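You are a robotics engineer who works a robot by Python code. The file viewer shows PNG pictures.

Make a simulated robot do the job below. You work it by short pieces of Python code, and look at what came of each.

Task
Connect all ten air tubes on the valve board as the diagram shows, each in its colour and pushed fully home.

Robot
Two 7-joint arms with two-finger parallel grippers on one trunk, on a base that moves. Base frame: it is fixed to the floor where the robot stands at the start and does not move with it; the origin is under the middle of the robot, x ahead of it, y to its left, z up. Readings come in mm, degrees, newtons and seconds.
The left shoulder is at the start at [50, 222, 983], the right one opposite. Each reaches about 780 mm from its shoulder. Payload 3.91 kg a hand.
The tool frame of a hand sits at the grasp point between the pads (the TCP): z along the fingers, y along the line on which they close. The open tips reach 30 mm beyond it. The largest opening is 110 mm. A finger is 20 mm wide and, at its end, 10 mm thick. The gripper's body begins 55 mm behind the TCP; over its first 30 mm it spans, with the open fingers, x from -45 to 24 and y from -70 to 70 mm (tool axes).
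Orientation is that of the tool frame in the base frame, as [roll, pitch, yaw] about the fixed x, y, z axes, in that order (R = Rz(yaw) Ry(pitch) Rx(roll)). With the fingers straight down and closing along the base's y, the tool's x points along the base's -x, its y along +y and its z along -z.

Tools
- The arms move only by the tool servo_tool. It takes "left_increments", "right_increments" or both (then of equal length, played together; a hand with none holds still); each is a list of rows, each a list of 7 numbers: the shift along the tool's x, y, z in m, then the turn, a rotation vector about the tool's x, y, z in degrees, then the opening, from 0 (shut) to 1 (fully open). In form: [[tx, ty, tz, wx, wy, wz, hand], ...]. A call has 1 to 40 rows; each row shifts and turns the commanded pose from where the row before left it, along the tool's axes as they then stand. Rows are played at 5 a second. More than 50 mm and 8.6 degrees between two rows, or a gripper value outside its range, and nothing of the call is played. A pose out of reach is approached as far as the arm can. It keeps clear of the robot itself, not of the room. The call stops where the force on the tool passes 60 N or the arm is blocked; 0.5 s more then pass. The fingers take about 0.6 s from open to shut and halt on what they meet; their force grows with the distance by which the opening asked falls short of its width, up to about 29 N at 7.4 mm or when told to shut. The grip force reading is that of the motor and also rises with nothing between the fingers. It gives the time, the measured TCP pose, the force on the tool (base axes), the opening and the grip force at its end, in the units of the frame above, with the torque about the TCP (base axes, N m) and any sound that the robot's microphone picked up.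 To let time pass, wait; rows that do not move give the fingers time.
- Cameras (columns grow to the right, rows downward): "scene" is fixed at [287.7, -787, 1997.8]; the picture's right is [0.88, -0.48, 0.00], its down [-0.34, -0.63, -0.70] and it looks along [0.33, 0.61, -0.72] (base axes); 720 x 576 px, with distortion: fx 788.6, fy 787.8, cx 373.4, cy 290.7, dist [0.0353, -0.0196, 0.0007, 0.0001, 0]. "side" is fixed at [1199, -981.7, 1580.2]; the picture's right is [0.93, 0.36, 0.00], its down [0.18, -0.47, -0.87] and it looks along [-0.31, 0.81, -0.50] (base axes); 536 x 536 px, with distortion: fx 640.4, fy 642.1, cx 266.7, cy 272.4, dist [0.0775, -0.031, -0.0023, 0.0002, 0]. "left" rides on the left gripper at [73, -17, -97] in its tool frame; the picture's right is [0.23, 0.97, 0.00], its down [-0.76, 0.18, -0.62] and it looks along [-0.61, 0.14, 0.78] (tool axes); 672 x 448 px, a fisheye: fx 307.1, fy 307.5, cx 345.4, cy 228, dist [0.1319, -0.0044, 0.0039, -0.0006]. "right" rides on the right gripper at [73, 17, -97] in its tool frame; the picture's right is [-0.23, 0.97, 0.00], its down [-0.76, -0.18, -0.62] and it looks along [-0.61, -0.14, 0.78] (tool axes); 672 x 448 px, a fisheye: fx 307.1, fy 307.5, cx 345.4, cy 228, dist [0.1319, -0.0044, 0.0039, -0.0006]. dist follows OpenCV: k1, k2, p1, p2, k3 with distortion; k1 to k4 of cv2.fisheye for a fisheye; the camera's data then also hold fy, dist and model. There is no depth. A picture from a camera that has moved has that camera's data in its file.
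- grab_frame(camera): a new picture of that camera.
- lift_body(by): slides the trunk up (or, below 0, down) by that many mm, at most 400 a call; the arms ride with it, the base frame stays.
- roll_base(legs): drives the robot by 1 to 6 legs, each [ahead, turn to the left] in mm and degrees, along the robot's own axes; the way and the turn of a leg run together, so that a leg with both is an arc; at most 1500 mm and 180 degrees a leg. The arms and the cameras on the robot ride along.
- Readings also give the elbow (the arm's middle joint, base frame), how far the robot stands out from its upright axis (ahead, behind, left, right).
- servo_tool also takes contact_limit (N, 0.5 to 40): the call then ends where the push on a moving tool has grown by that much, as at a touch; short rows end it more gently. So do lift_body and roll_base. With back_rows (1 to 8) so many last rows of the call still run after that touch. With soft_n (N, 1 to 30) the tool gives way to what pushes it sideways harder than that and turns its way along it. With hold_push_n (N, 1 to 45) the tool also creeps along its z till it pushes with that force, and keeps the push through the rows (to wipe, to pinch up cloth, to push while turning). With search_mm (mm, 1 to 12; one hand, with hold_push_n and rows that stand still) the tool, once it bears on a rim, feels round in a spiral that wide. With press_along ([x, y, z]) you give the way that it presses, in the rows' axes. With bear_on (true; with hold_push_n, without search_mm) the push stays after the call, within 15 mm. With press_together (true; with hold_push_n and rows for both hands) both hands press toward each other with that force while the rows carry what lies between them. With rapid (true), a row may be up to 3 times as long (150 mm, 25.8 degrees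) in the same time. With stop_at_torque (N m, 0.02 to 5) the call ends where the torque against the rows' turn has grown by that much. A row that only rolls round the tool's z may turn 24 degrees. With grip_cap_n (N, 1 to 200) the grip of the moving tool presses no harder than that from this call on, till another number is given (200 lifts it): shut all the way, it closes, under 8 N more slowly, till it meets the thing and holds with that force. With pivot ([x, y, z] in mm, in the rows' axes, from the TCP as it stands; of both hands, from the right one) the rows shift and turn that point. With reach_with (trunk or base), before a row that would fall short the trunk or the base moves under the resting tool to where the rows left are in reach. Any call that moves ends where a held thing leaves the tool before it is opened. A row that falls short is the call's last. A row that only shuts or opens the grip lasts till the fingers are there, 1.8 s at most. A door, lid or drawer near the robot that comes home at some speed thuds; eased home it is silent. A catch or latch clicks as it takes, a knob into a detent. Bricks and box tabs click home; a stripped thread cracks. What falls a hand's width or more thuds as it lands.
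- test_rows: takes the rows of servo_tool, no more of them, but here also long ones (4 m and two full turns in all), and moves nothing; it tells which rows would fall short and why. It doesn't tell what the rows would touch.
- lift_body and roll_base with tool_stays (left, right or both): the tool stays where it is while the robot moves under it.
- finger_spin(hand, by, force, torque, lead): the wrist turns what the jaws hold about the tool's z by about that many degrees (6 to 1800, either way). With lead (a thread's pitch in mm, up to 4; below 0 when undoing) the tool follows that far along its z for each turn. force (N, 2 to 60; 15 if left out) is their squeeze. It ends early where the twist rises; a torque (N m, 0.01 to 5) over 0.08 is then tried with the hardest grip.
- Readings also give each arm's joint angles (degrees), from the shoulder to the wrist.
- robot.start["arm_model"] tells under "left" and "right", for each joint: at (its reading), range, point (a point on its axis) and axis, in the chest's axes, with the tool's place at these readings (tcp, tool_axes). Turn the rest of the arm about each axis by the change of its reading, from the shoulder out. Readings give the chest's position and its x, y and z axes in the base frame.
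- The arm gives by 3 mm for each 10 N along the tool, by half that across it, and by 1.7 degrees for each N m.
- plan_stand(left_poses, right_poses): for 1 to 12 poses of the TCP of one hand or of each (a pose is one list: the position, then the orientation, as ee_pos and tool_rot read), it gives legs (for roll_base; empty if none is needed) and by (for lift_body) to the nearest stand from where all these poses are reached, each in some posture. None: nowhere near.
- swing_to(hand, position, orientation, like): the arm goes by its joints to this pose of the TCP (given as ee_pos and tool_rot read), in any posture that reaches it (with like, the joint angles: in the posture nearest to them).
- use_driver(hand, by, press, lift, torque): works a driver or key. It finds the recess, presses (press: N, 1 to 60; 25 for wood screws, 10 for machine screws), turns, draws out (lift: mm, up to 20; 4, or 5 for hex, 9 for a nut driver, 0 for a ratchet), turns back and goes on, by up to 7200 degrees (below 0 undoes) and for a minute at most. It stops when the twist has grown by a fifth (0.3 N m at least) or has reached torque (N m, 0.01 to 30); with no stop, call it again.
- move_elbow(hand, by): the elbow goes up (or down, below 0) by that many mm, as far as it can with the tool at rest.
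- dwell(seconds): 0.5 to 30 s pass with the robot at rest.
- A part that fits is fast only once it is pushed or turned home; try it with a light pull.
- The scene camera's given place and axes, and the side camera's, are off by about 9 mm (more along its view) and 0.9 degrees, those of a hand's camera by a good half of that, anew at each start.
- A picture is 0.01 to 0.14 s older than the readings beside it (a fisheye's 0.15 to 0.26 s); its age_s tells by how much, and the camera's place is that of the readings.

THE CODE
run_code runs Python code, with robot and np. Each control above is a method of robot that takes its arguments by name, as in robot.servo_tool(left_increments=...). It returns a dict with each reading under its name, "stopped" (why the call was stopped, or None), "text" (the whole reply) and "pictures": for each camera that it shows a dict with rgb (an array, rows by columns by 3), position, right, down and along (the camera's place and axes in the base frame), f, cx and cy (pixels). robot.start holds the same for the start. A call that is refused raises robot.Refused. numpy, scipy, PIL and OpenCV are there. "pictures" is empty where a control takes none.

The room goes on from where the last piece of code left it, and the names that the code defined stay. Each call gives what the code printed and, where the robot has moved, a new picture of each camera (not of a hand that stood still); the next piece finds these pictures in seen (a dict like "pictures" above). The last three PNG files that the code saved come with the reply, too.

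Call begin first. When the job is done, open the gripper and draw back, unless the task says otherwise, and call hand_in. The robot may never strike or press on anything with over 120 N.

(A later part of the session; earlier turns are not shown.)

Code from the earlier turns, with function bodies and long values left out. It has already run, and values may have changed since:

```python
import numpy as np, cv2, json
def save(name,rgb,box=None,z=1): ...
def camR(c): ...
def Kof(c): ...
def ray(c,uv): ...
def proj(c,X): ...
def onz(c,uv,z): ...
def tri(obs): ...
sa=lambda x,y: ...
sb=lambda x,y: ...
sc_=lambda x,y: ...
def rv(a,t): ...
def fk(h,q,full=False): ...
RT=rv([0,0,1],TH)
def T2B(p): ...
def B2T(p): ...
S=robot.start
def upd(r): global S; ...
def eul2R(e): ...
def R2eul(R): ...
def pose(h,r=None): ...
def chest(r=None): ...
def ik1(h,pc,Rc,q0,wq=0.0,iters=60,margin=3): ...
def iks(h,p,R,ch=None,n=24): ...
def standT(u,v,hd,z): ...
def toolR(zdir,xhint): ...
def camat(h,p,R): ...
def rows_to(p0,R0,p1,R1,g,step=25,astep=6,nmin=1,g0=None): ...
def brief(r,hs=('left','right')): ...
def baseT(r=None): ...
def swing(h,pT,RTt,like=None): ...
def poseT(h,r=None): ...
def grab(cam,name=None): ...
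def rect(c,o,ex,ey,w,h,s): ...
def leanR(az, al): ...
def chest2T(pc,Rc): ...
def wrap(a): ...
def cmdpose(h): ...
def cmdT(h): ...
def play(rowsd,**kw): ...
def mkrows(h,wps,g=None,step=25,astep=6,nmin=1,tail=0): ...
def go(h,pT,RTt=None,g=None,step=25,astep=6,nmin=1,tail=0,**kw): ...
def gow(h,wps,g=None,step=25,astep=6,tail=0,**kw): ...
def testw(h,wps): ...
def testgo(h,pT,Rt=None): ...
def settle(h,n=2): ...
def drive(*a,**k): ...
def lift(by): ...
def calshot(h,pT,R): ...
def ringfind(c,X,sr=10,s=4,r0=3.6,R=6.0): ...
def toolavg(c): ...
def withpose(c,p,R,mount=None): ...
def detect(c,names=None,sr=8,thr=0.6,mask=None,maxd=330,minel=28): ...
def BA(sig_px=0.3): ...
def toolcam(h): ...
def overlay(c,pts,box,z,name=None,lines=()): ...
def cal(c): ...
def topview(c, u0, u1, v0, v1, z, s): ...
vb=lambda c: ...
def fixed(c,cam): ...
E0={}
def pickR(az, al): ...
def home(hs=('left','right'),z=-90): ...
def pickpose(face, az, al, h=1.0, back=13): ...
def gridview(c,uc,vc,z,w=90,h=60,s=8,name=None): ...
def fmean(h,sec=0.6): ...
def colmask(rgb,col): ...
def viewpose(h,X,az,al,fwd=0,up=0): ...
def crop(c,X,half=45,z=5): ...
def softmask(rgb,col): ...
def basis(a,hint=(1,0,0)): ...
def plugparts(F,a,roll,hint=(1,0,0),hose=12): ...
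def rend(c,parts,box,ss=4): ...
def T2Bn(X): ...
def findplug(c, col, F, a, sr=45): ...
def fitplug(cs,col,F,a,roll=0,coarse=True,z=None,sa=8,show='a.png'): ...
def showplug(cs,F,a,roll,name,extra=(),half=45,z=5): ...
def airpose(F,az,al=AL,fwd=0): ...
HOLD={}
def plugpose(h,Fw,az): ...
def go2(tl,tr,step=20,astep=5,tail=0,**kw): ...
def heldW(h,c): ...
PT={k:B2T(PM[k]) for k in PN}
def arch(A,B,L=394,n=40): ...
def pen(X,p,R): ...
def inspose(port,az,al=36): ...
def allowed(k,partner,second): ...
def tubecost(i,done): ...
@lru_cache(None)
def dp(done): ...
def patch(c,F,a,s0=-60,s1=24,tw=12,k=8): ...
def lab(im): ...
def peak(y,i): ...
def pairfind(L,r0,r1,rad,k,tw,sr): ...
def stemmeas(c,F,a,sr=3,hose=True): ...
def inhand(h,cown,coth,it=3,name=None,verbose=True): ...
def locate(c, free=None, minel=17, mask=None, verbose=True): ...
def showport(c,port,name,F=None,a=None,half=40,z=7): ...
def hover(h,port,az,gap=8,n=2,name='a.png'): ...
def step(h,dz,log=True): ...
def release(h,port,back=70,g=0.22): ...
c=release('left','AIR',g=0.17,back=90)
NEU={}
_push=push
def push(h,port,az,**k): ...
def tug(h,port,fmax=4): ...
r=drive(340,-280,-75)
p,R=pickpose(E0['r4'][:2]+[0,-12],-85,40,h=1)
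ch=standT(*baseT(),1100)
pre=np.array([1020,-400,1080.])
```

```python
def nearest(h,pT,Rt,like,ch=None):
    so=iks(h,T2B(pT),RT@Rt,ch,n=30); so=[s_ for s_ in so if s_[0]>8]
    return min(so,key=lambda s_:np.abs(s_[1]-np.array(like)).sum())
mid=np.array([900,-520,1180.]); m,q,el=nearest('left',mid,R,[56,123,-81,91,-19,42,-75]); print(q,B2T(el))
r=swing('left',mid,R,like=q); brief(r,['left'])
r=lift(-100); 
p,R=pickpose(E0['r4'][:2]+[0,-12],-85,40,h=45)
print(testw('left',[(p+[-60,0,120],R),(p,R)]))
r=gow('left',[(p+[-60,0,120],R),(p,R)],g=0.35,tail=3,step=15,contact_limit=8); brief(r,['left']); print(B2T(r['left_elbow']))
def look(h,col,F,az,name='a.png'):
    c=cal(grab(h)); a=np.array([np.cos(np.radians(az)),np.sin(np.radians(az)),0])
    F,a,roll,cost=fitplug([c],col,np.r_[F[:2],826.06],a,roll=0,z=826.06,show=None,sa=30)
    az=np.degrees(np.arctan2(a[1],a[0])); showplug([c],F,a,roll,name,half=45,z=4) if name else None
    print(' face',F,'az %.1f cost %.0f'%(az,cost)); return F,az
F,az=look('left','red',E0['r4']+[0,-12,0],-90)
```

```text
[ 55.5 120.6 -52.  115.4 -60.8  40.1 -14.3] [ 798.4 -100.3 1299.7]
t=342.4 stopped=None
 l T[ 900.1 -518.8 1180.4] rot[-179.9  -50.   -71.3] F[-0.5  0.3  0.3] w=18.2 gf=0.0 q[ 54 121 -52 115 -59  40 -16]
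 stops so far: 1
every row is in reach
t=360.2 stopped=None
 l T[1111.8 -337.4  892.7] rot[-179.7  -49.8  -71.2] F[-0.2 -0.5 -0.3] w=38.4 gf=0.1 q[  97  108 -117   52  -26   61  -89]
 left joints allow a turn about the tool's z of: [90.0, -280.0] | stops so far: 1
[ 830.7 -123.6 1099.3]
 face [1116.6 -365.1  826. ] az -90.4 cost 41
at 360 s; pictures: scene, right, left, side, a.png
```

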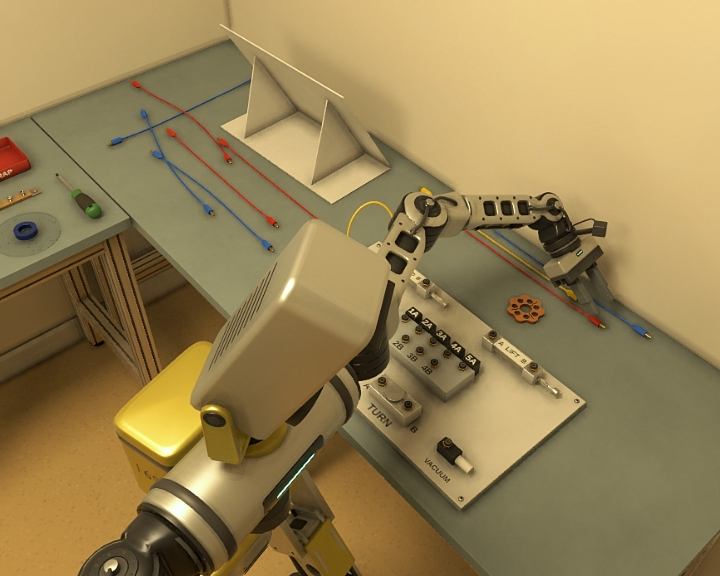

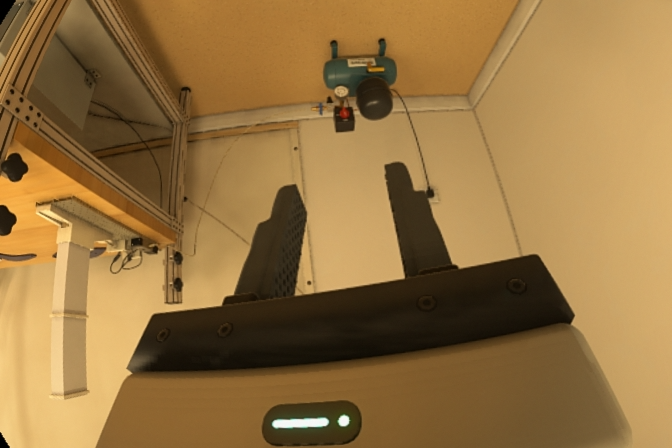

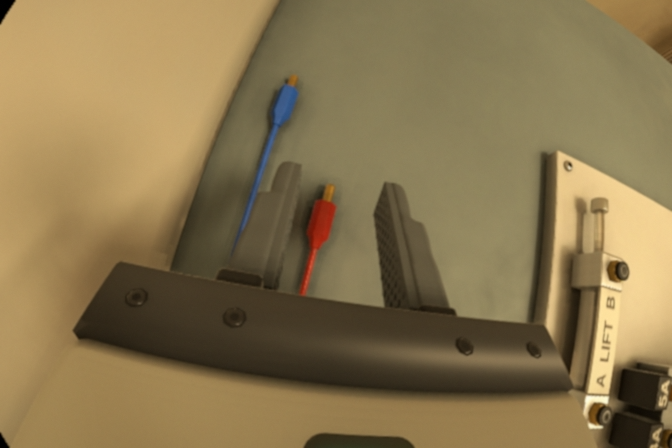

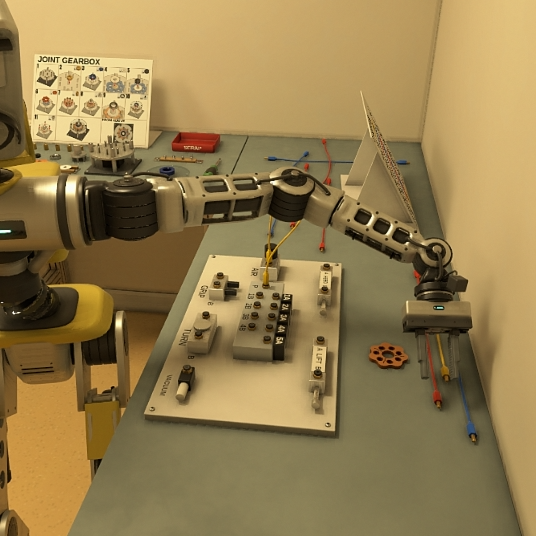

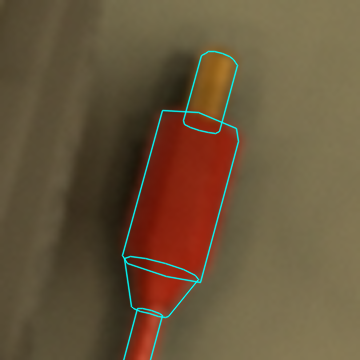

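```python
def grip_table(h,F,az,al=38,g=0.27,back=13,hgt=0.3):
    p,R=pickpose(F,az,al,h=8,back=back); r=go(h,p,R,g=g,step=12,tail=2)
    if r['short'] or r['stopped']: return False
    p,R=pickpose(F,az,al,h=-1.5,back=back)
    for i in range(6):
        r=go(h,p,R,step=3,tail=3); Fm=B2T(r[h+'_mean force'])
        if Fm[2]>1.5 or i==5: break
        p=p-[0,0,0.8]
    cz=(p+R@np.array([-10,0,30.]))[2]; p=p+[0,0,Fm[2]*0.25+0.6+hgt]
    go(h,p,R,tail=2); r=go(h,p,R,g=0.0,tail=6)
    print(' touch z %.1f F %.1f; w %.1f gf %.1f'%(cz,Fm[2],r[h+'_gripper_width'],r[h+'_grip_force']),B2T(r[h+'_mean force']))
    t=np.radians(al); a=np.array([np.sin(t),0,np.cos(t)]); up=np.array([np.cos(t),0,-np.sin(t)])
    HOLD[h]=dict(F=np.array([-10,0,30.])+5.8*up+(back+1)*a,a=a)
    return 9<r[h+'_gripper_width']<16
def dragto(h,wps,al=40):
    W=[pickpose(w[:2],w[2],al,h=12) for w in wps]; p,R=cmdT(h)
    r=gow(h,[(p+[0,0,12],R)]+W,step=15,astep=4); brief(r,[h])
    p,R=pickpose(wps[-1][:2],wps[-1][2],al,h=1.5); go(h,p,R,step=5,tail=2); go(h,p,R,g=0.3,tail=4)
    return go(h,p+[0,0,70],R,step=15,tail=2)
ok=grip_table('left',F,-86,40); print(ok)
if ok: r=dragto('left',[(1090,-480,-88),(940,-690,-100)])
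```

```text
touch z 818.5 F 3.4; w 12.5 gf 28.8 [0.1 0.  0.2]
True
t=371.5 stopped=None
 l T[ 947.2 -660.8  859.6] rot[-179.7  -49.7  -85.6] F[0.2 0.6 0.4] w=12.5 gf=28.3 q[  95   77 -124   75  -28   27  -69]
 left joints allow a turn about the tool's z of: [110.0, -250.0] | stops so far: 1
at 376 s; pictures: scene, left, side
```

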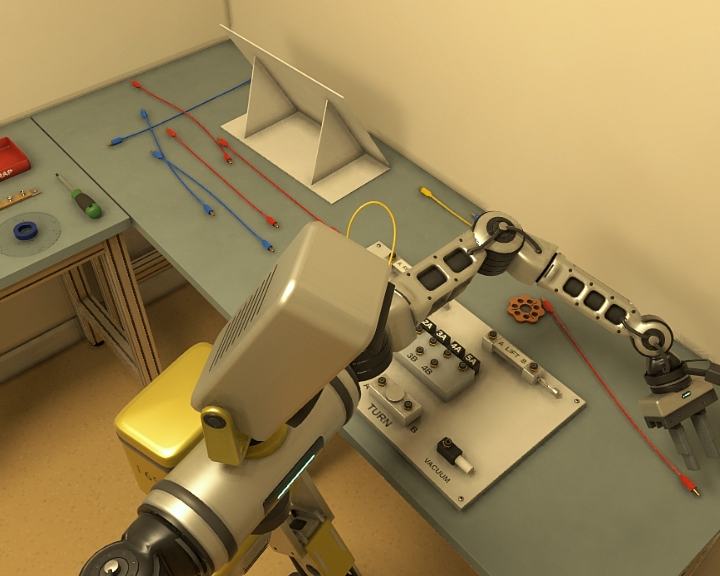

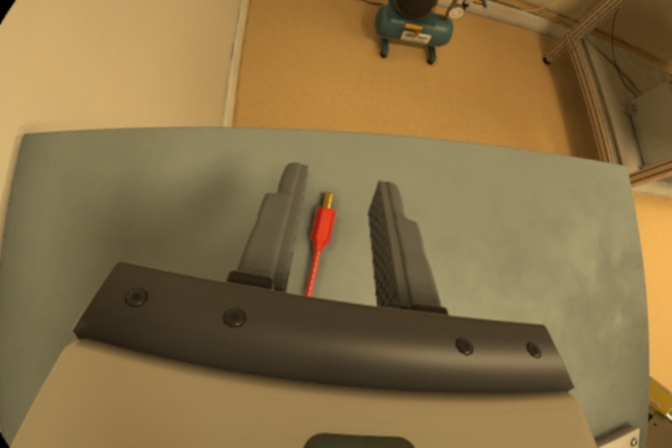

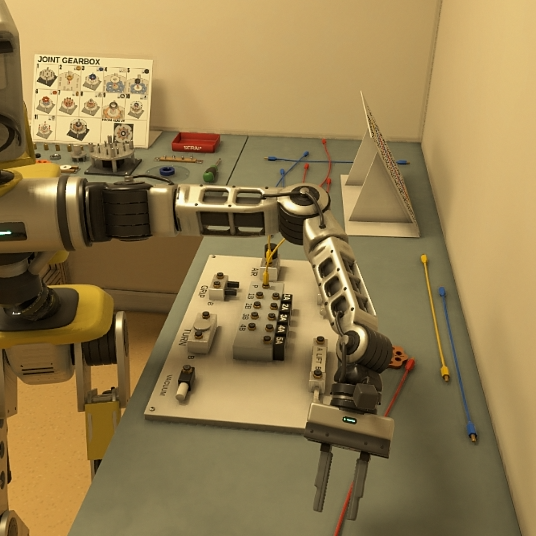

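```python
PARK={'r4':(940,-690,-100)}
p,R=pickpose(E0['y2'][:2]+[-6,-12],-72,42,h=45)
p0,R0=cmdT('left')
r=gow('left',[(np.array([1040,-480,980.]),R),(p+[-25,0,60],R)],g=0.26,step=20); 
r=go('left',p,R,tail=3,step=10,contact_limit=5); brief(r,['left']); print(B2T(r['left_elbow']))
F,az=look('left','yellow',E0['y2']+[0,-12,0],-90,name=None)
c=cal(grab('left')); gridview(c,1160,-350,820,w=180,h=130,s=4,name='a.png');
```

```text
t=384.1 stopped=None
 l T[1124.  -261.6  890.3] rot[-179.7  -48.1  -58. ] F[-0.1 -0.1  0.4] w=28.6 gf=0.0 q[ 124  122 -107   55  -67   69  -70]
 left joints allow a turn about the tool's z of: [100.0, -280.0] | stops so far: 1
[ 793.1  -92.6 1026.7]
 face [1138.6 -295.6  825.9] az -88.4 cost 138
at 384 s; pictures: scene, left, side, a.png
```

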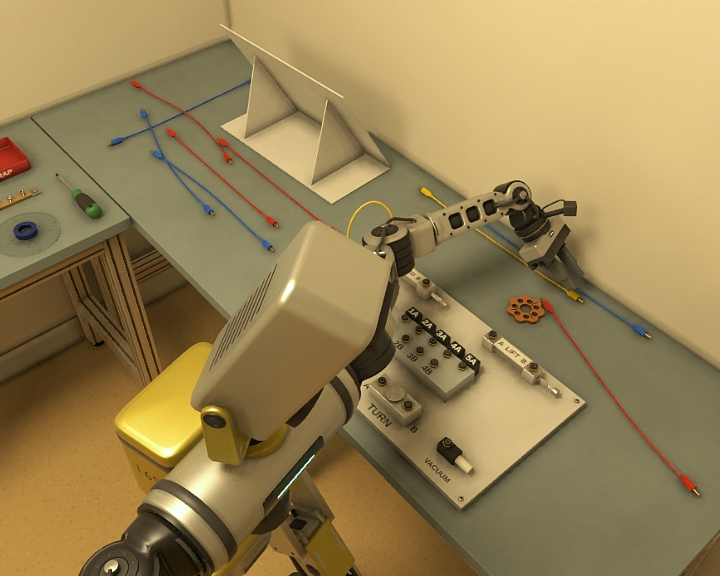

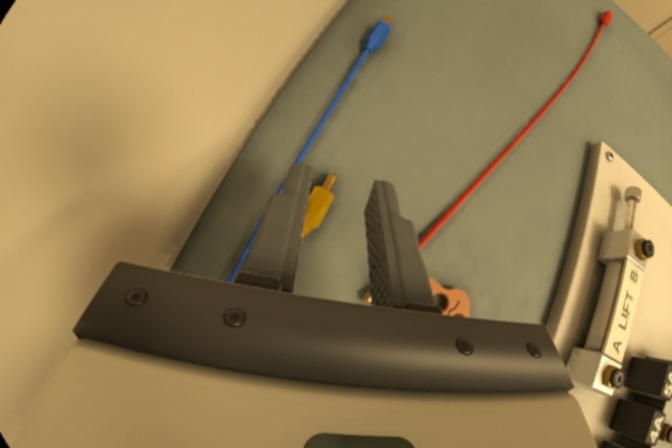

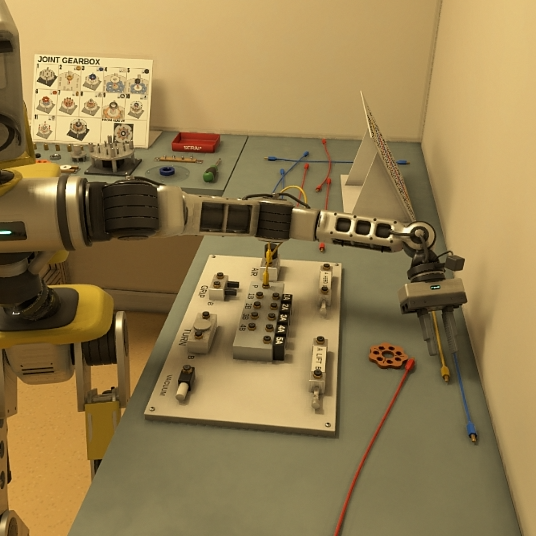

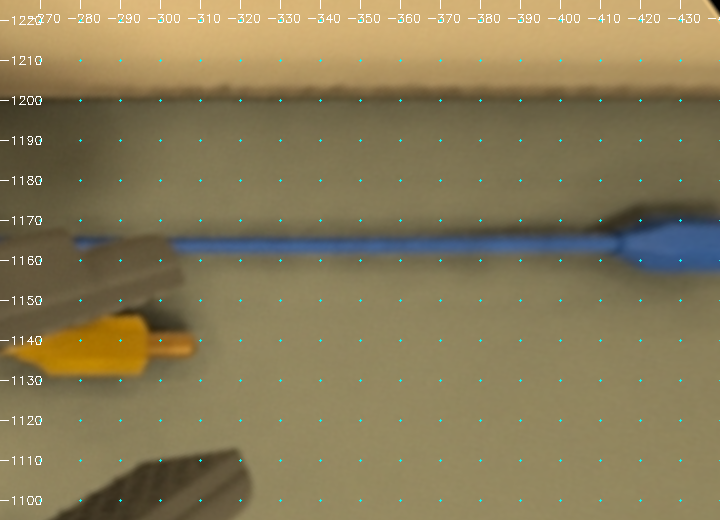

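```python
r=upd(robot.move_elbow(hand='left',by=110)); print(B2T(r['left_elbow']),r['left_joint angles'],r['stopped'])
ok=grip_table('left',(1141.3,-294),-72,42,g=0.26); print(ok,B2T(S['left_elbow']))
if ok: r=dragto('left',[(1125,-420,-80),(1015,-690,-97)])
PARK['y2']=(1015,-690,-97)
```

```text
[ 813.3 -105.7 1133.2] [72.8, 113.5, -111.7, 55.0, -5.4, 53.5, -93.2] None
 touch z 818.5 F 3.5; w 12.6 gf 28.7 [0.1 0.  0.8]
True [ 829.  -129.4 1099.7]
t=397.8 stopped=None
 l T[1021.5 -661.8  858.1] rot[-179.9  -49.7  -82.4] F[ 0.3  0.  -0.1] w=11.0 gf=29.5 q[  79   70 -106   51  -22   40  -77]
 left joints allow a turn about the tool's z of: [100.0, -260.0] | stops so far: 1
at 402 s; pictures: scene, left, side
```

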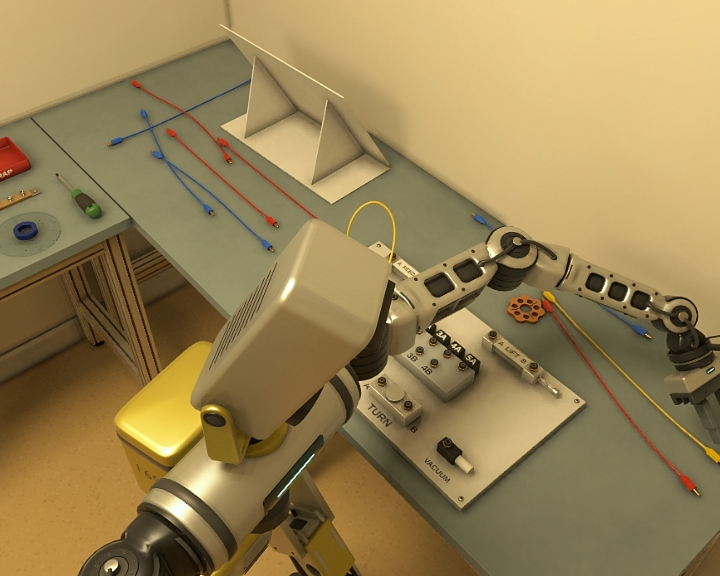

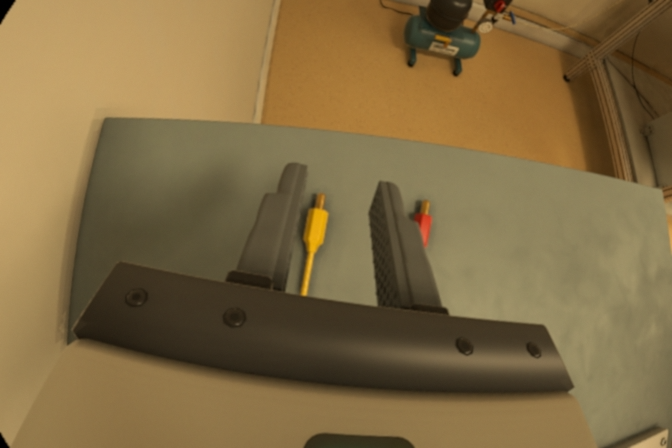

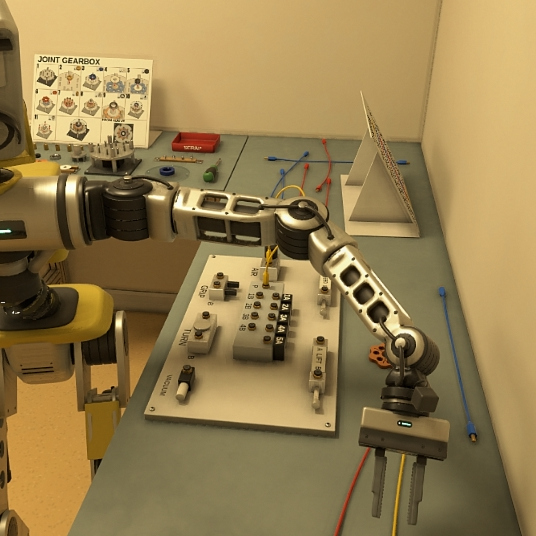

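```python
def mid2face(cen,az): return np.array(cen[:2])+12*np.array([np.cos(np.radians(az)),np.sin(np.radians(az))])
p,R=pickpose(mid2face((1158,-432),-52),-52,42,h=45)
W=[(np.array([1050,-520,960.]),pickR(-70,42)),(p+[-25,0,40],R)]
print(testw('left',W+[(p,R)]))
r=gow('left',W,g=0.5,step=20); 
r=go('left',p,R,tail=3,step=10,contact_limit=5); brief(r,['left']); print(B2T(r['left_elbow']))
F,az=look('left','blue',np.array([1163.5,-444,826]),-90)
```

```text
every row is in reach
t=408.2 stopped=None
 l T[1148.9 -416.8  890.9] rot[-179.7  -48.1  -38.1] F[ 0.6 -0.1  0.3] w=55.2 gf=0.1 q[ 111  107 -122   70  -76   31  -22]
 left joints allow a turn about the tool's z of: [150.0, -200.0] | stops so far: 1
[ 833.2 -137.5 1083.2]
 face [1163.3 -438.4  826. ] az -90.4 cost 55
at 408 s; pictures: scene, left, side, a.png
```

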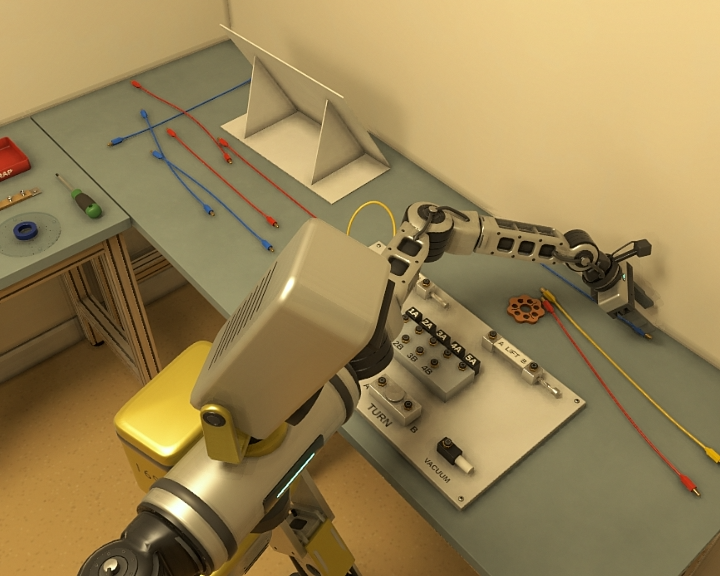

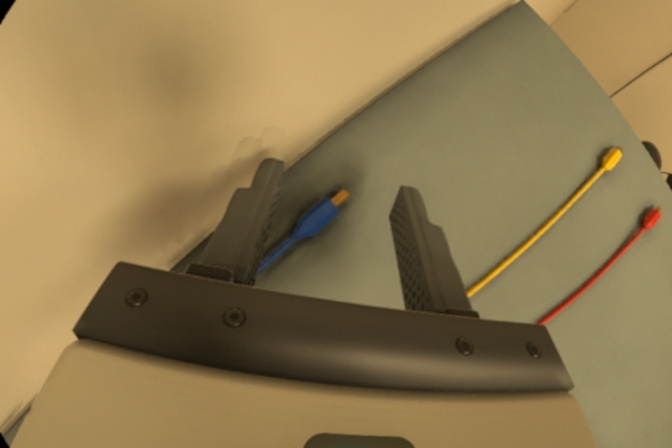

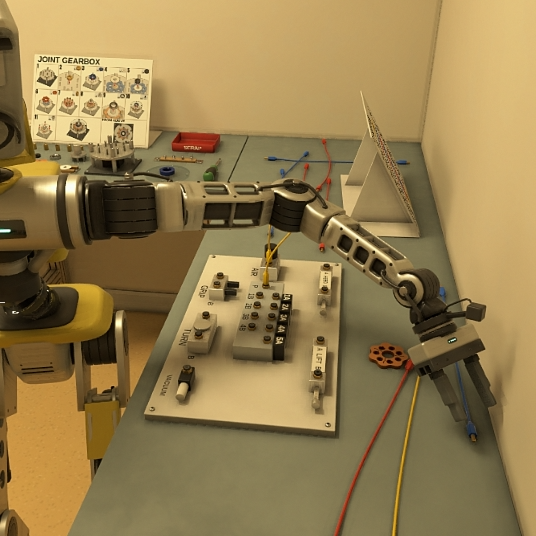

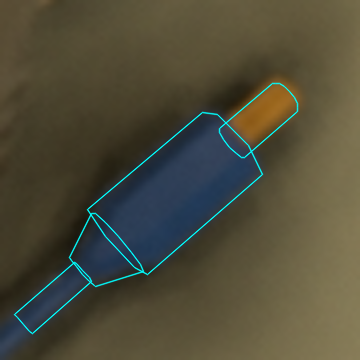

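```python
p,R=cmdT('left'); go('left',p,R,g=0.32,tail=3)
ok=grip_table('left',mid2face((1163.0,-426.5),-52),-52,42,g=0.32); print(ok,S['left_gripper_width'])
c=cal(grab('left')); save('b.png',c['rgb'],(260,130,440,310),2)
if ok: 
    r=dragto('left',[(1130,-480,-70),(1095,-560,-92)],al=38)
    p,R=pickpose((1095,-560),-92,38,h=45); go('left',p,R,g=0.45,tail=3)
    F,az=look('left','blue',np.array([1095,-560,826]),-92)
```

```text
touch z 818.5 F 3.7; w 12.7 gf 28.9 [0.2 0.2 2.3]
True 12.7
t=417.5 stopped=None
 l T[1098.1 -529.2  855.3] rot[-179.6  -51.8  -78.2] F[-0.1  0.1  0.6] w=12.7 gf=29.1 q[  98   78 -145   43   12   53 -100]
 left joints allow a turn about the tool's z of: [70.0, -270.0] | stops so far: 1
 face [1097.  -565.3  826. ] az -91.6 cost 33
at 423 s; pictures: scene, left, side, b.png, a.png
```

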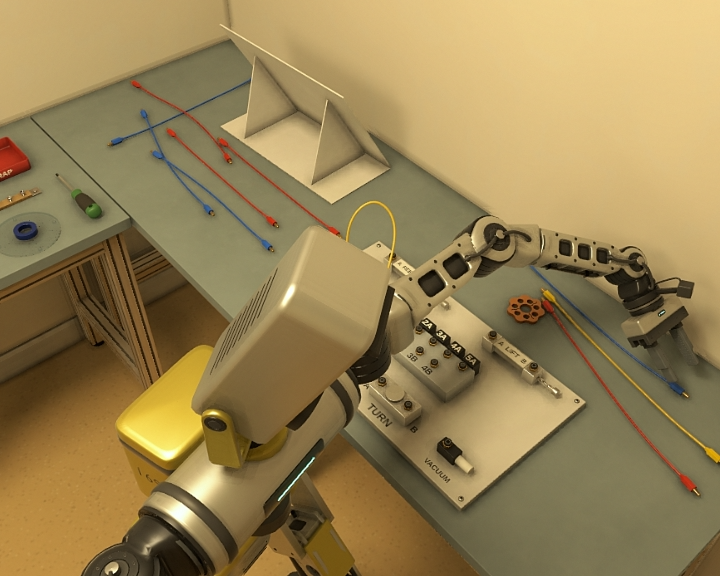

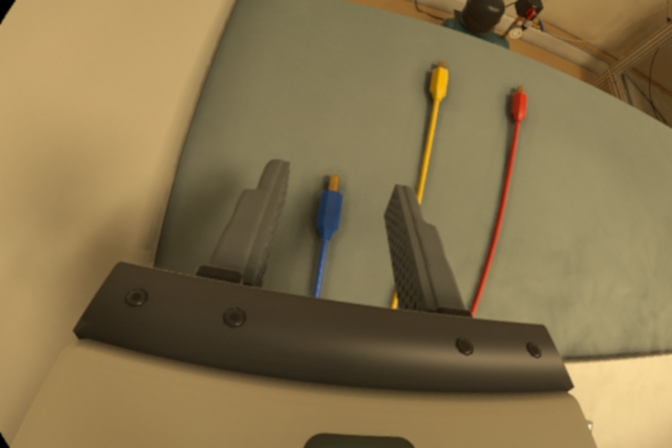

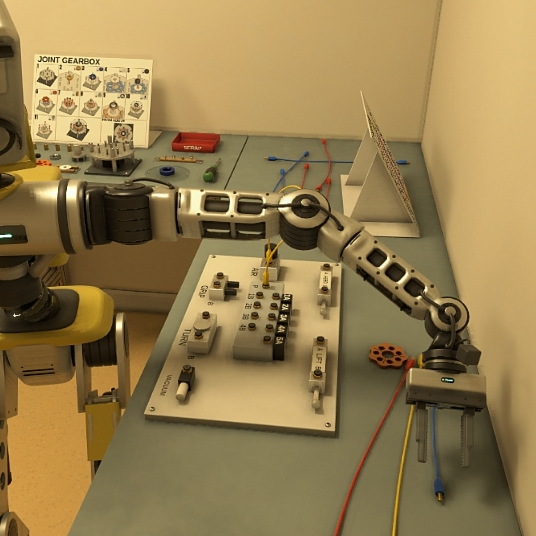

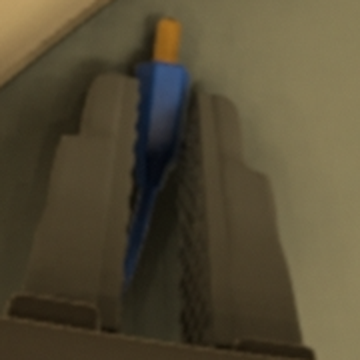

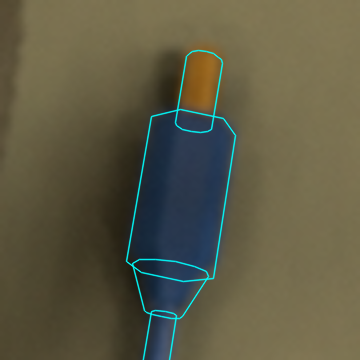

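```python
ok=grip_table('left',F,az,38); print(ok)
p,R=cmdT('left')
W=[(p+[0,0,30],R),(np.array([1060,-470,1080.]),R),(np.array([1000,-450,1200.]),R)]
print(testw('left',W))
r=gow('left',W,step=15); r=lift(110); brief(r,['left'])
p,R=cmdT('left')
pT,Rt=chest2T([470,120,200],pickR(0,38))
print(pT,testw('left',[(p+[-30,0,90],R),(pT,Rt)]))
for m,q,el in iks('left',T2B(pT),RT@Rt,n=24)[:8]: print(round(m),q,B2T(el))
```

```text
touch z 818.5 F 5.7; w 12.7 gf 29.3 [-1.1  0.2  2.5]
True
every row is in reach
t=436.5 stopped=None
 l T[1000.6 -448.6 1306. ] rot[-179.4  -51.9  -77.9] F[ 0.8 -0.3  0.2] w=12.7 gf=28.5 q[118  98 -66  77 -76  96 -29]
 stops so far: 1
[ 575.4 -702.5 1414. ] every row is in reach
21 [ 149.5   31.2 -103.4   93.9   95.8  -80.1 -118.6] [ 736.8 -369.6 1439.5]
8 [ 119.1   27.8  -61.9   93.9 -109.9  107.3   58.1] [ 746.3 -464.5 1354.3]
6 [ 117.7   27.1  -59.8   94.  -111.4  108.7   57.6] [ 744.7 -469.3 1349.7]
6 [ 117.6   27.   -59.7   93.9   68.5 -108.8 -122.5] [ 744.3 -469.8 1349.4]
5 [ 116.4   26.4  -58.    93.9 -112.8  110.    57. ] [ 742.5 -473.9 1345.5]
4 [ 115.8   26.   -57.1   93.9 -113.5  110.6   56.7] [ 741.5 -476.  1343.4]
4 [ 115.4   25.8  -56.5   93.9 -114.   111.    56.5] [ 740.8 -477.5 1342. ]
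at 437 s; pictures: scene, right, left, side
```

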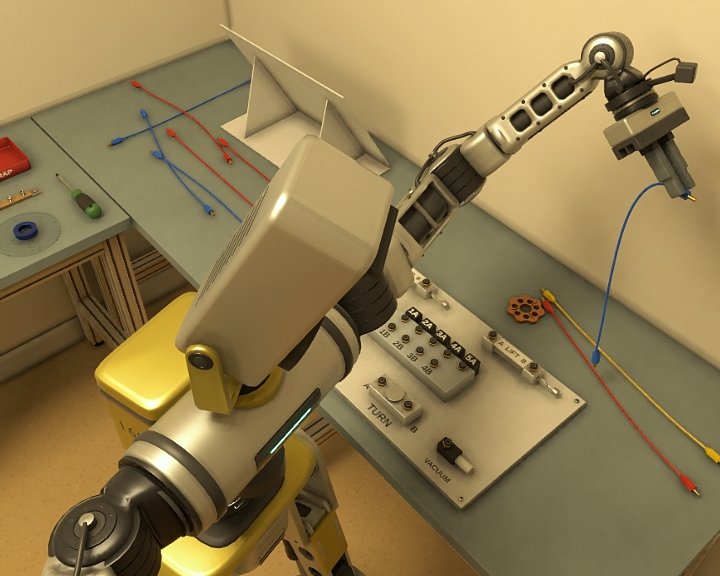

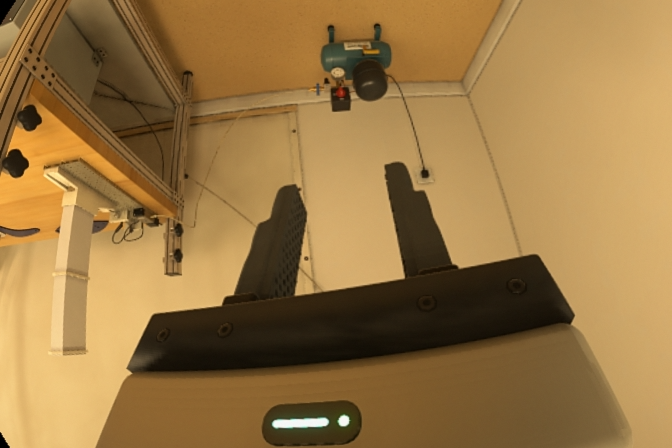

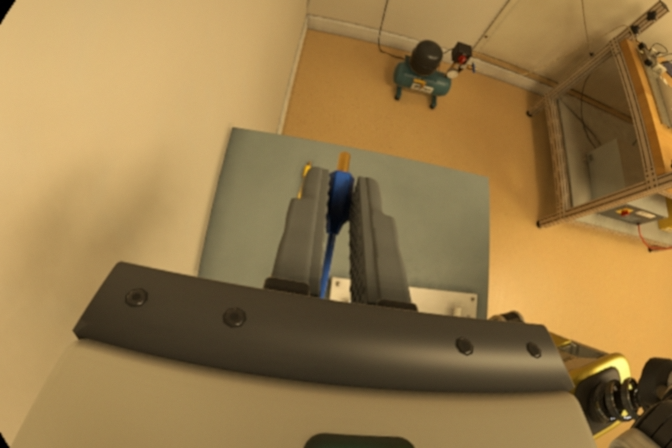

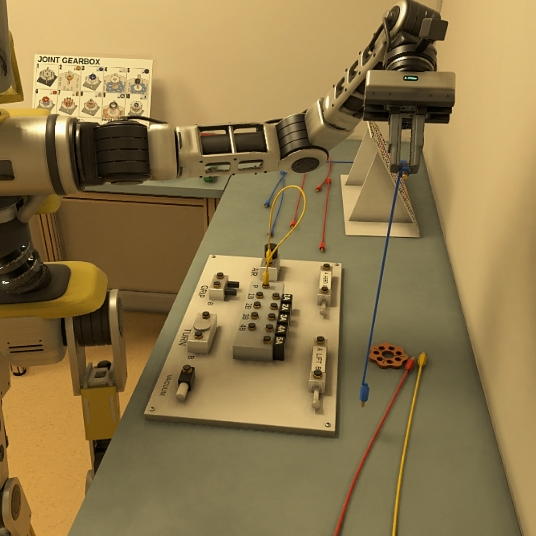

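```python
def hangpose(z=150): return chest2T([430,70,z],leanR(135,0))
pT,Rt=hangpose()
so=iks('left',T2B(pT),RT@Rt,n=40)
for m,q,el in so[:8]: print(round(m),q,B2T(el))
r=go('left',[900,-520,1390],R,step=12); brief(r,['left'])
pS,Rt=chest2T([380,330,170],leanR(135,0)); print(pS)
m,q,el=nearest('left',pS,Rt,[130,40,-90,95,95,-100,15]); print(m,q)
```

```text
9 [ 146.9    7.5 -121.7   57.7  147.1 -106.2   -2.9] [ 632.9 -430.3 1457.4]
5 [ 154.7    0.6 -141.6   57.8  -16.2  101.8  167.1] [ 595.2 -409.4 1476.6]
5 [ 154.9    0.3 -142.2   57.8  -15.7  101.7  166.8] [ 593.9 -408.9 1476.9]
4 [ 155.2   -0.  -143.    57.8  -14.9  101.5  166.3] [ 591.9 -408.2 1477.5]
4 [ 153.4    2.2 -137.7   57.8  160.5 -102.4  -10.9] [ 603.4 -412.9 1473.7]
3 [ 153.6    1.9 -138.3   57.8  -19.   102.3  168.8] [ 602.2 -412.3 1474.2]
3 [ 138.9   10.9 -104.4   57.8  133.6 -111.9    4.4] [ 654.5 -452.8 1433.8]
3 [ 138.7   10.9 -104.    57.8  133.3 -112.     4.5] [ 654.9 -453.2 1433.3]
t=444.7 stopped=None
 l T[ 900.3 -522.  1391. ] rot[-179.4  -51.9  -77.9] F[-0.4  1.1 -0.2] w=12.7 gf=28.9 q[120  82 -58  86 -81 100  -5]
 left joints allow a turn about the tool's z of: [160.0, -170.0] | stops so far: 1
[ 755.9 -562.5 1384.1]
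Traceback (most recent call last):
  File "code58", line 8, in <module>
    m,q,el=nearest('left',pS,Rt,[130,40,-90,95,95,-100,15]); print(m,q)
           ~~~~~~~^^^^^^^^^^^^^^^^^^^^^^^^^^^^^^^^^^^^^^^^^
  File "code51", line 4, in nearest
    return min(so,key=lambda s_:np.abs(s_[1]-np.array(like)).sum())
ValueError: min() iterable argument is empty
at 445 s; pictures: scene, left, side
```

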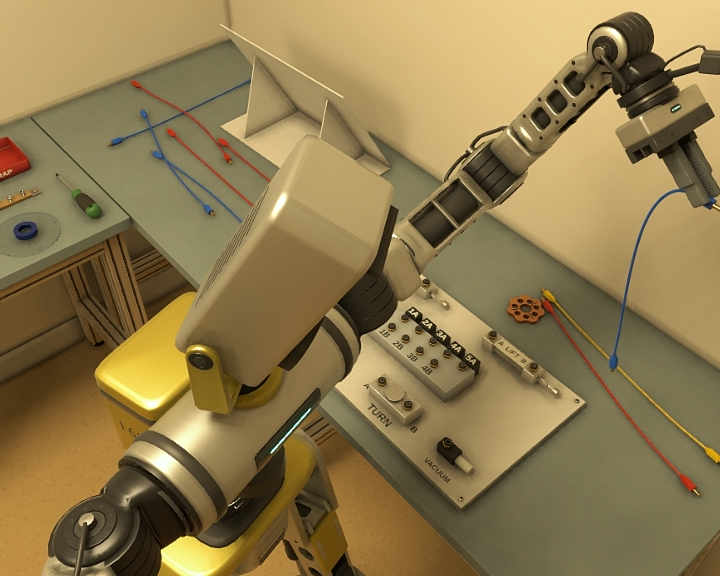

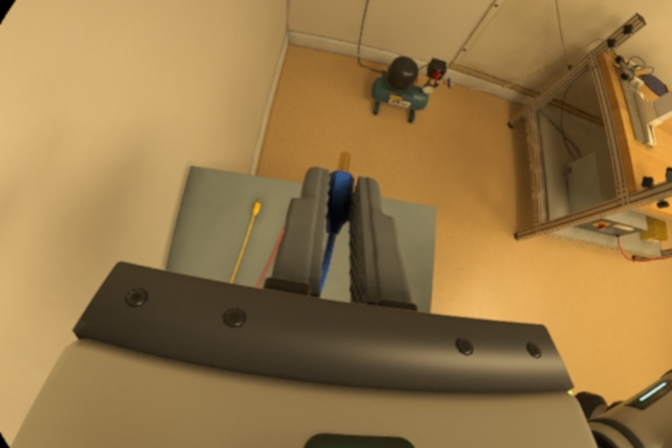

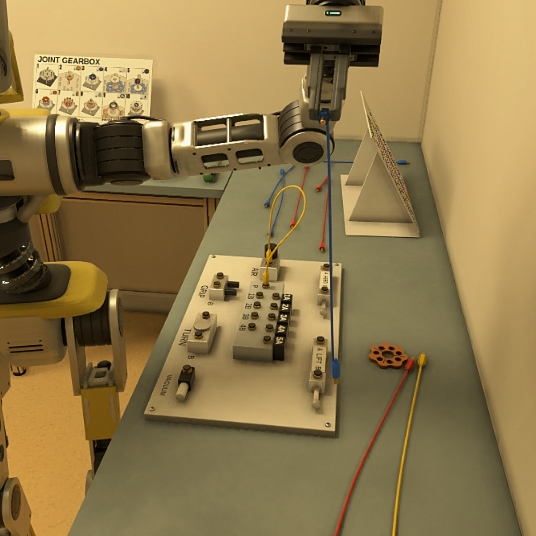

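```python
for pc,az,al in[([430,70,110],135,18),([400,100,120],120,20),([430,40,140],110,22),([380,60,150],100,20),([380,330,110],135,20),([380,250,130],110,22)]:
    pT,Rt=chest2T(pc,leanR(az,al)); so=[s_ for s_ in iks('left',T2B(pT),RT@Rt,n=40) if s_[1][5]<0 and s_[1][0]>40]
    print(pc,az,al,pT,[(round(s_[0]),np.round(s_[1]).astype(int).tolist()) for s_ in so[:2]])
```

```text
[430, 70, 110] 135 18 [ 516.8 -676.2 1324.1] [(23, [133, 28, -94, 85, 123, -92, 16]), (15, [122, 27, -78, 85, 112, -100, 21])]
[400, 100, 120] 120 20 [ 538.3 -639.6 1334.1] [(21, [132, 36, -88, 90, 126, -94, 3]), (21, [149, 33, -113, 90, 140, -83, -7])]
[430, 40, 140] 110 22 [ 487.8 -683.8 1354.1] [(26, [137, 23, -99, 75, 135, -89, -13]), (11, [150, 19, -120, 75, 153, -81, -24])]
[380, 60, 150] 100 20 [ 494.6 -630.3 1364.1] [(16, [131, 28, -83, 82, 131, -99, -12]), (16, [148, 26, -109, 82, 148, -89, -25])]
[380, 330, 110] 135 20 [ 755.9 -562.5 1324.1] [(10, [147, 66, -106, 93, 122, -105, -11]), (7, [163, -15, 128, 93, -138, -91, -95])]
[380, 250, 130] 110 22 [ 678.5 -582.6 1344.1] [(7, [132, 56, -85, 90, 128, -108, -21]), (4, [166, -19, 136, 90, -135, -100, -108])]
at 445 s; pictures: none, as the robot has not moved
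```

```python
pT,Rt=chest2T([470,120,190],pickR(0,38))
r=go('left',pT,Rt,step=15); brief(r,['left'])
r=swing('left',pT,Rt,like=[145,31,-98,94,92,-83,-118]); brief(r,['left'])
r=drive(290,-300,-5); brief(r)
```

```text
t=455.0 stopped=None
 l T[ 576.3 -704.7 1405.1] rot[179.4 -51.9 -61. ] F[-0.6 -0.5  0. ] w=12.7 gf=29.2 q[ 126   31  -73   96 -103   99   62]
 left joints allow a turn about the tool's z of: [230.0, -110.0] | stops so far: 1
Traceback (most recent call last):
  File "code60", line 4, in <module>
    r=swing('left',pT,Rt,like=[145,31,-98,94,92,-83,-118]); brief(r,['left'])
  File "code10", line 5, in swing
    r=upd(robot.swing_to(**kw)); CMD[h]=(T2B(pT),RT@RTt) if not r['stopped'] else None; return r
          ~~~~~~~~~~~~~~^^^^^^
Refused: it found no way there; nothing moved
at 456 s; pictures: scene, left, side
```

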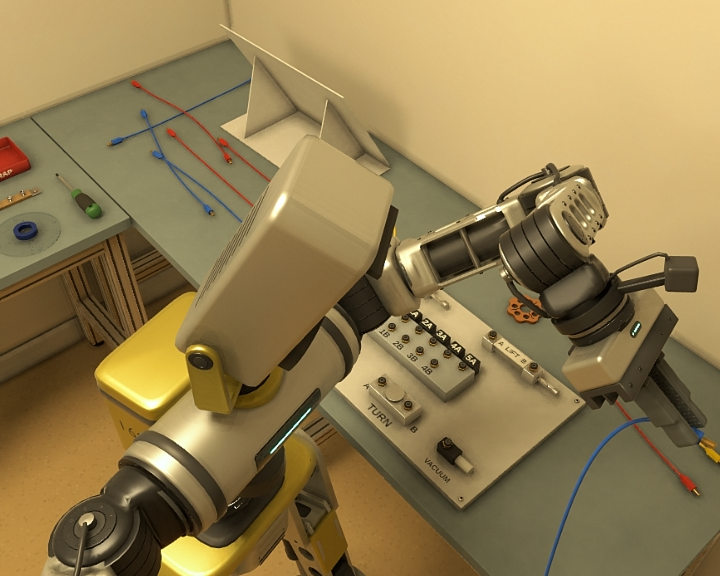

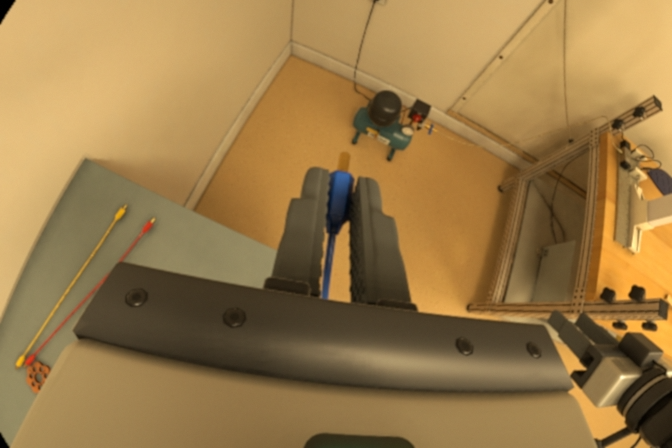

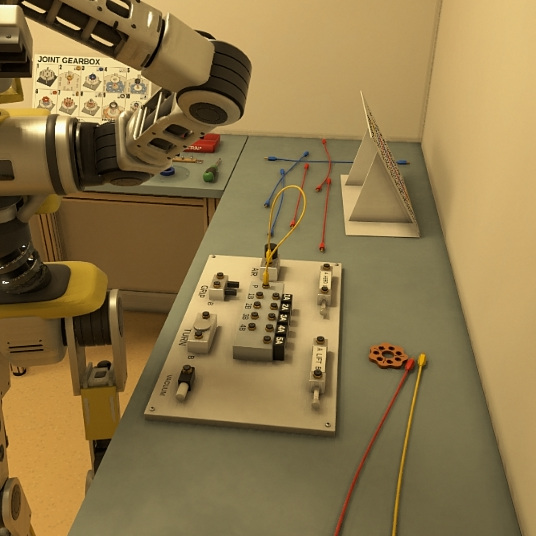

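```python
r=upd(robot.roll_base(legs=[[0,73],[-55,0]])); CMD={'left':None,'right':None}; print(baseT(),r['stopped'])
for q in([100,45,-75,95,-90,20,60],[95,50,-75,90,-90,20,80],[100,50,-70,85,-90,25,60]):
    t,Rr=fk('left',q); pT,Rt=chest2T(t,Rr); print(q,pT,'z',np.round(Rt[:,2],2).tolist(),'plug',np.round(Rt@HOLD['left']['a'],2).tolist(),'y',np.round(Rt[:,1],2).tolist())
```

```text
[ 283.5 -277.4   -2.6] None
[100, 45, -75, 95, -90, 20, 60] [ 860.4 -228.7 1370.8] z [0.61, -0.79, 0.03] plug [0.86, -0.32, 0.41] y [-0.51, -0.37, 0.78]
[95, 50, -75, 90, -90, 20, 80] [ 912.6 -152.2 1328.1] z [0.74, -0.67, -0.02] plug [0.99, -0.09, 0.13] y [-0.14, -0.18, 0.97]
[100, 50, -70, 85, -90, 25, 60] [ 914.8 -114.3 1404.3] z [0.79, -0.61, 0.05] plug [0.92, -0.07, 0.39] y [-0.38, -0.41, 0.83]
at 465 s; pictures: scene, right, left, side
```

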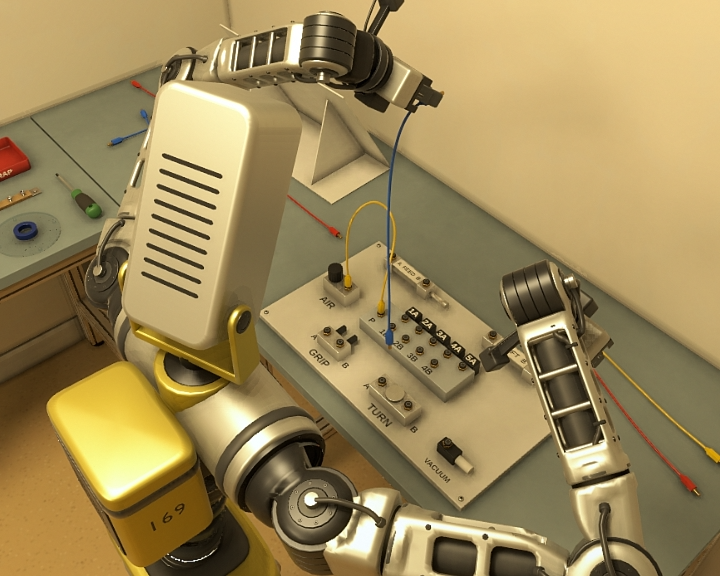

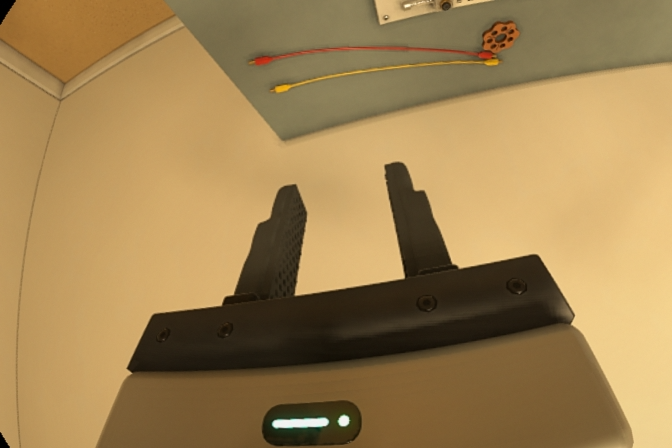

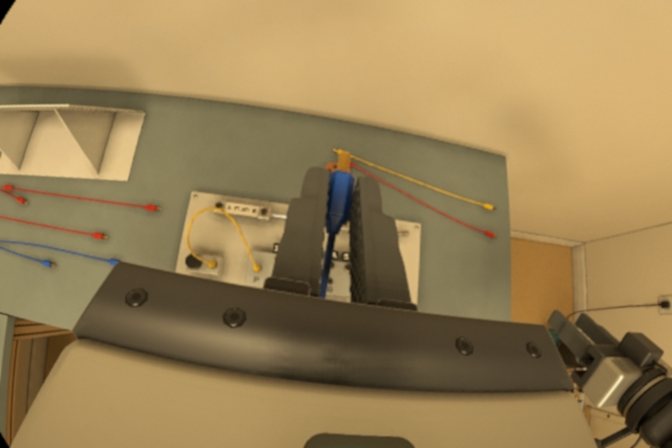

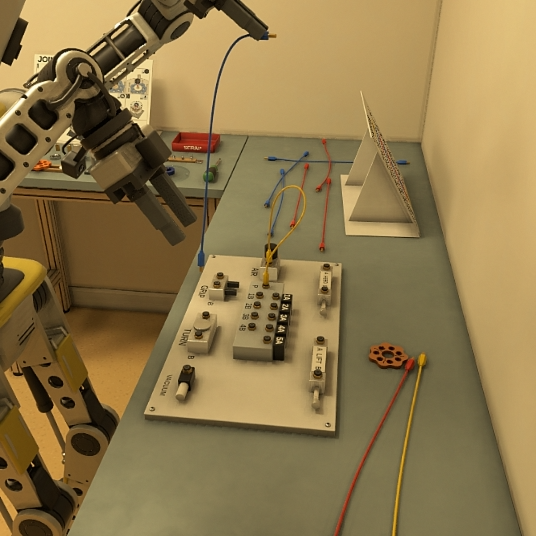

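```python
pF=np.array([790,-270,1400.]); RF=pickR(-55,12)
r=go('left',pF,RF,step=15); brief(r,['left'])
q=np.array(S['left_joint angles']); qf=q.copy(); qf[4]=wrap(q[4]+180); qf[5]=-q[5]; qf[6]=wrap(q[6]-180); print(qf)
try:
    r=swing('left',pF,RF,like=qf); brief(r,['left'])
except robot.Refused as e: print(e)
```

```text
t=472.3 stopped=None
 l T[ 790.9 -271.8 1399.4] rot[179.5 -78.1 -40.5] F[ 0.1  0.5 -0.1] w=12.7 gf=28.5 q[101  37 -60  99 -96  49  19]
 left joints allow a turn about the tool's z of: [190.0, -150.0] | stops so far: 1
[ 100.8   37.1  -59.6   99.2   84.1  -49.  -160.6]
it found no way there; nothing moved
at 473 s; pictures: scene, left, side
```

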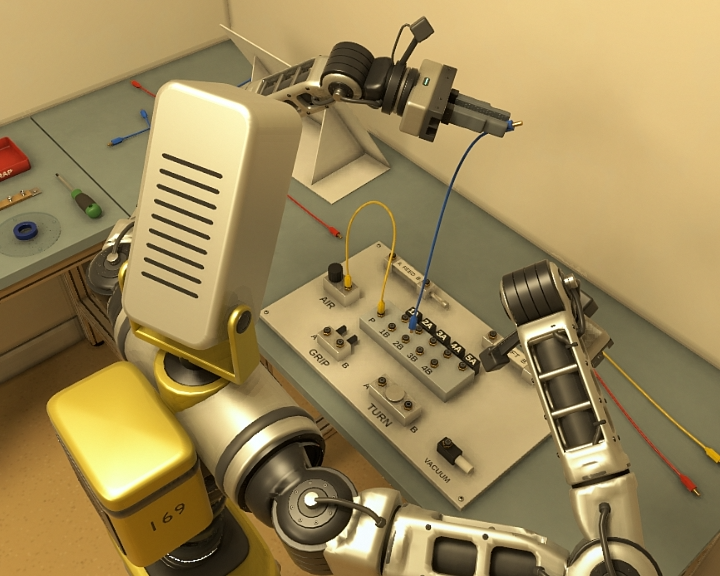

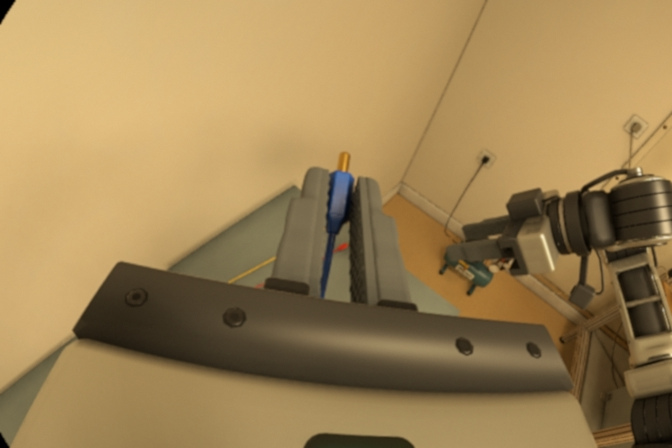

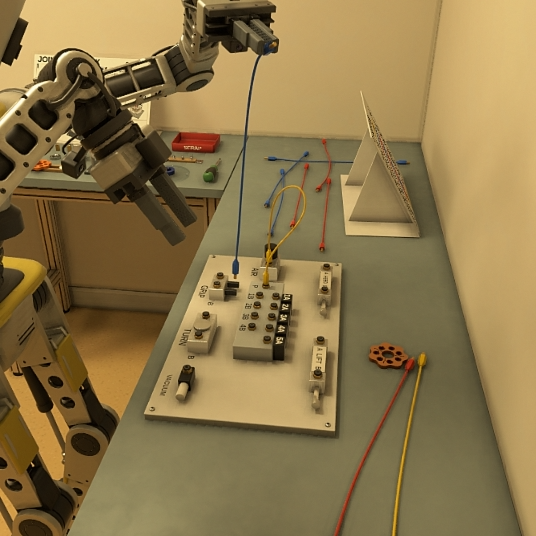

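```python
def jmove(h,qs,dq=6,test=False):
    q0=np.array(S[h+'_joint angles'],float); cp,cR=chest(); p0,R0=cmdpose(h)
    t0_,Rf0=fk(h,q0); off=p0-(cp+cR@t0_); Roff=R0@(cR@Rf0).T
    W=[]; q=q0
    for q1 in qs:
        q1=np.array(q1,float); n=int(max(1,np.ceil(np.abs(q1-q).max()/dq)))
        for k in range(1,n+1):
            t,Rf=fk(h,q+(q1-q)*k/n); W.append((B2T(cp+cR@t+off),RT.T@Roff@cR@Rf))
        q=q1
    if test: return W
    return gow(h,W,step=30,astep=8,tail=2)
q=np.array(S['left_joint angles']); q1=q.copy(); q1[5]=-22
print([w[0] for w in jmove('left',[q1],test=True)][-1])
r=jmove('left',[q1],dq=5); brief(r,['left'])
```

```text
[ 689.5 -229.9 1592.3]
t=480.2 stopped=None
 l T[ 689.7 -233.3 1591.1] rot[-10.  -35.1 124.2] F[0.  0.2 0.1] w=12.7 gf=29.5 q[ 78  12 -20  99 -73  15 -29]
 left joints allow a turn about the tool's z of: [150.0, -330.0] | stops so far: 1
at 481 s; pictures: scene, left, side
```

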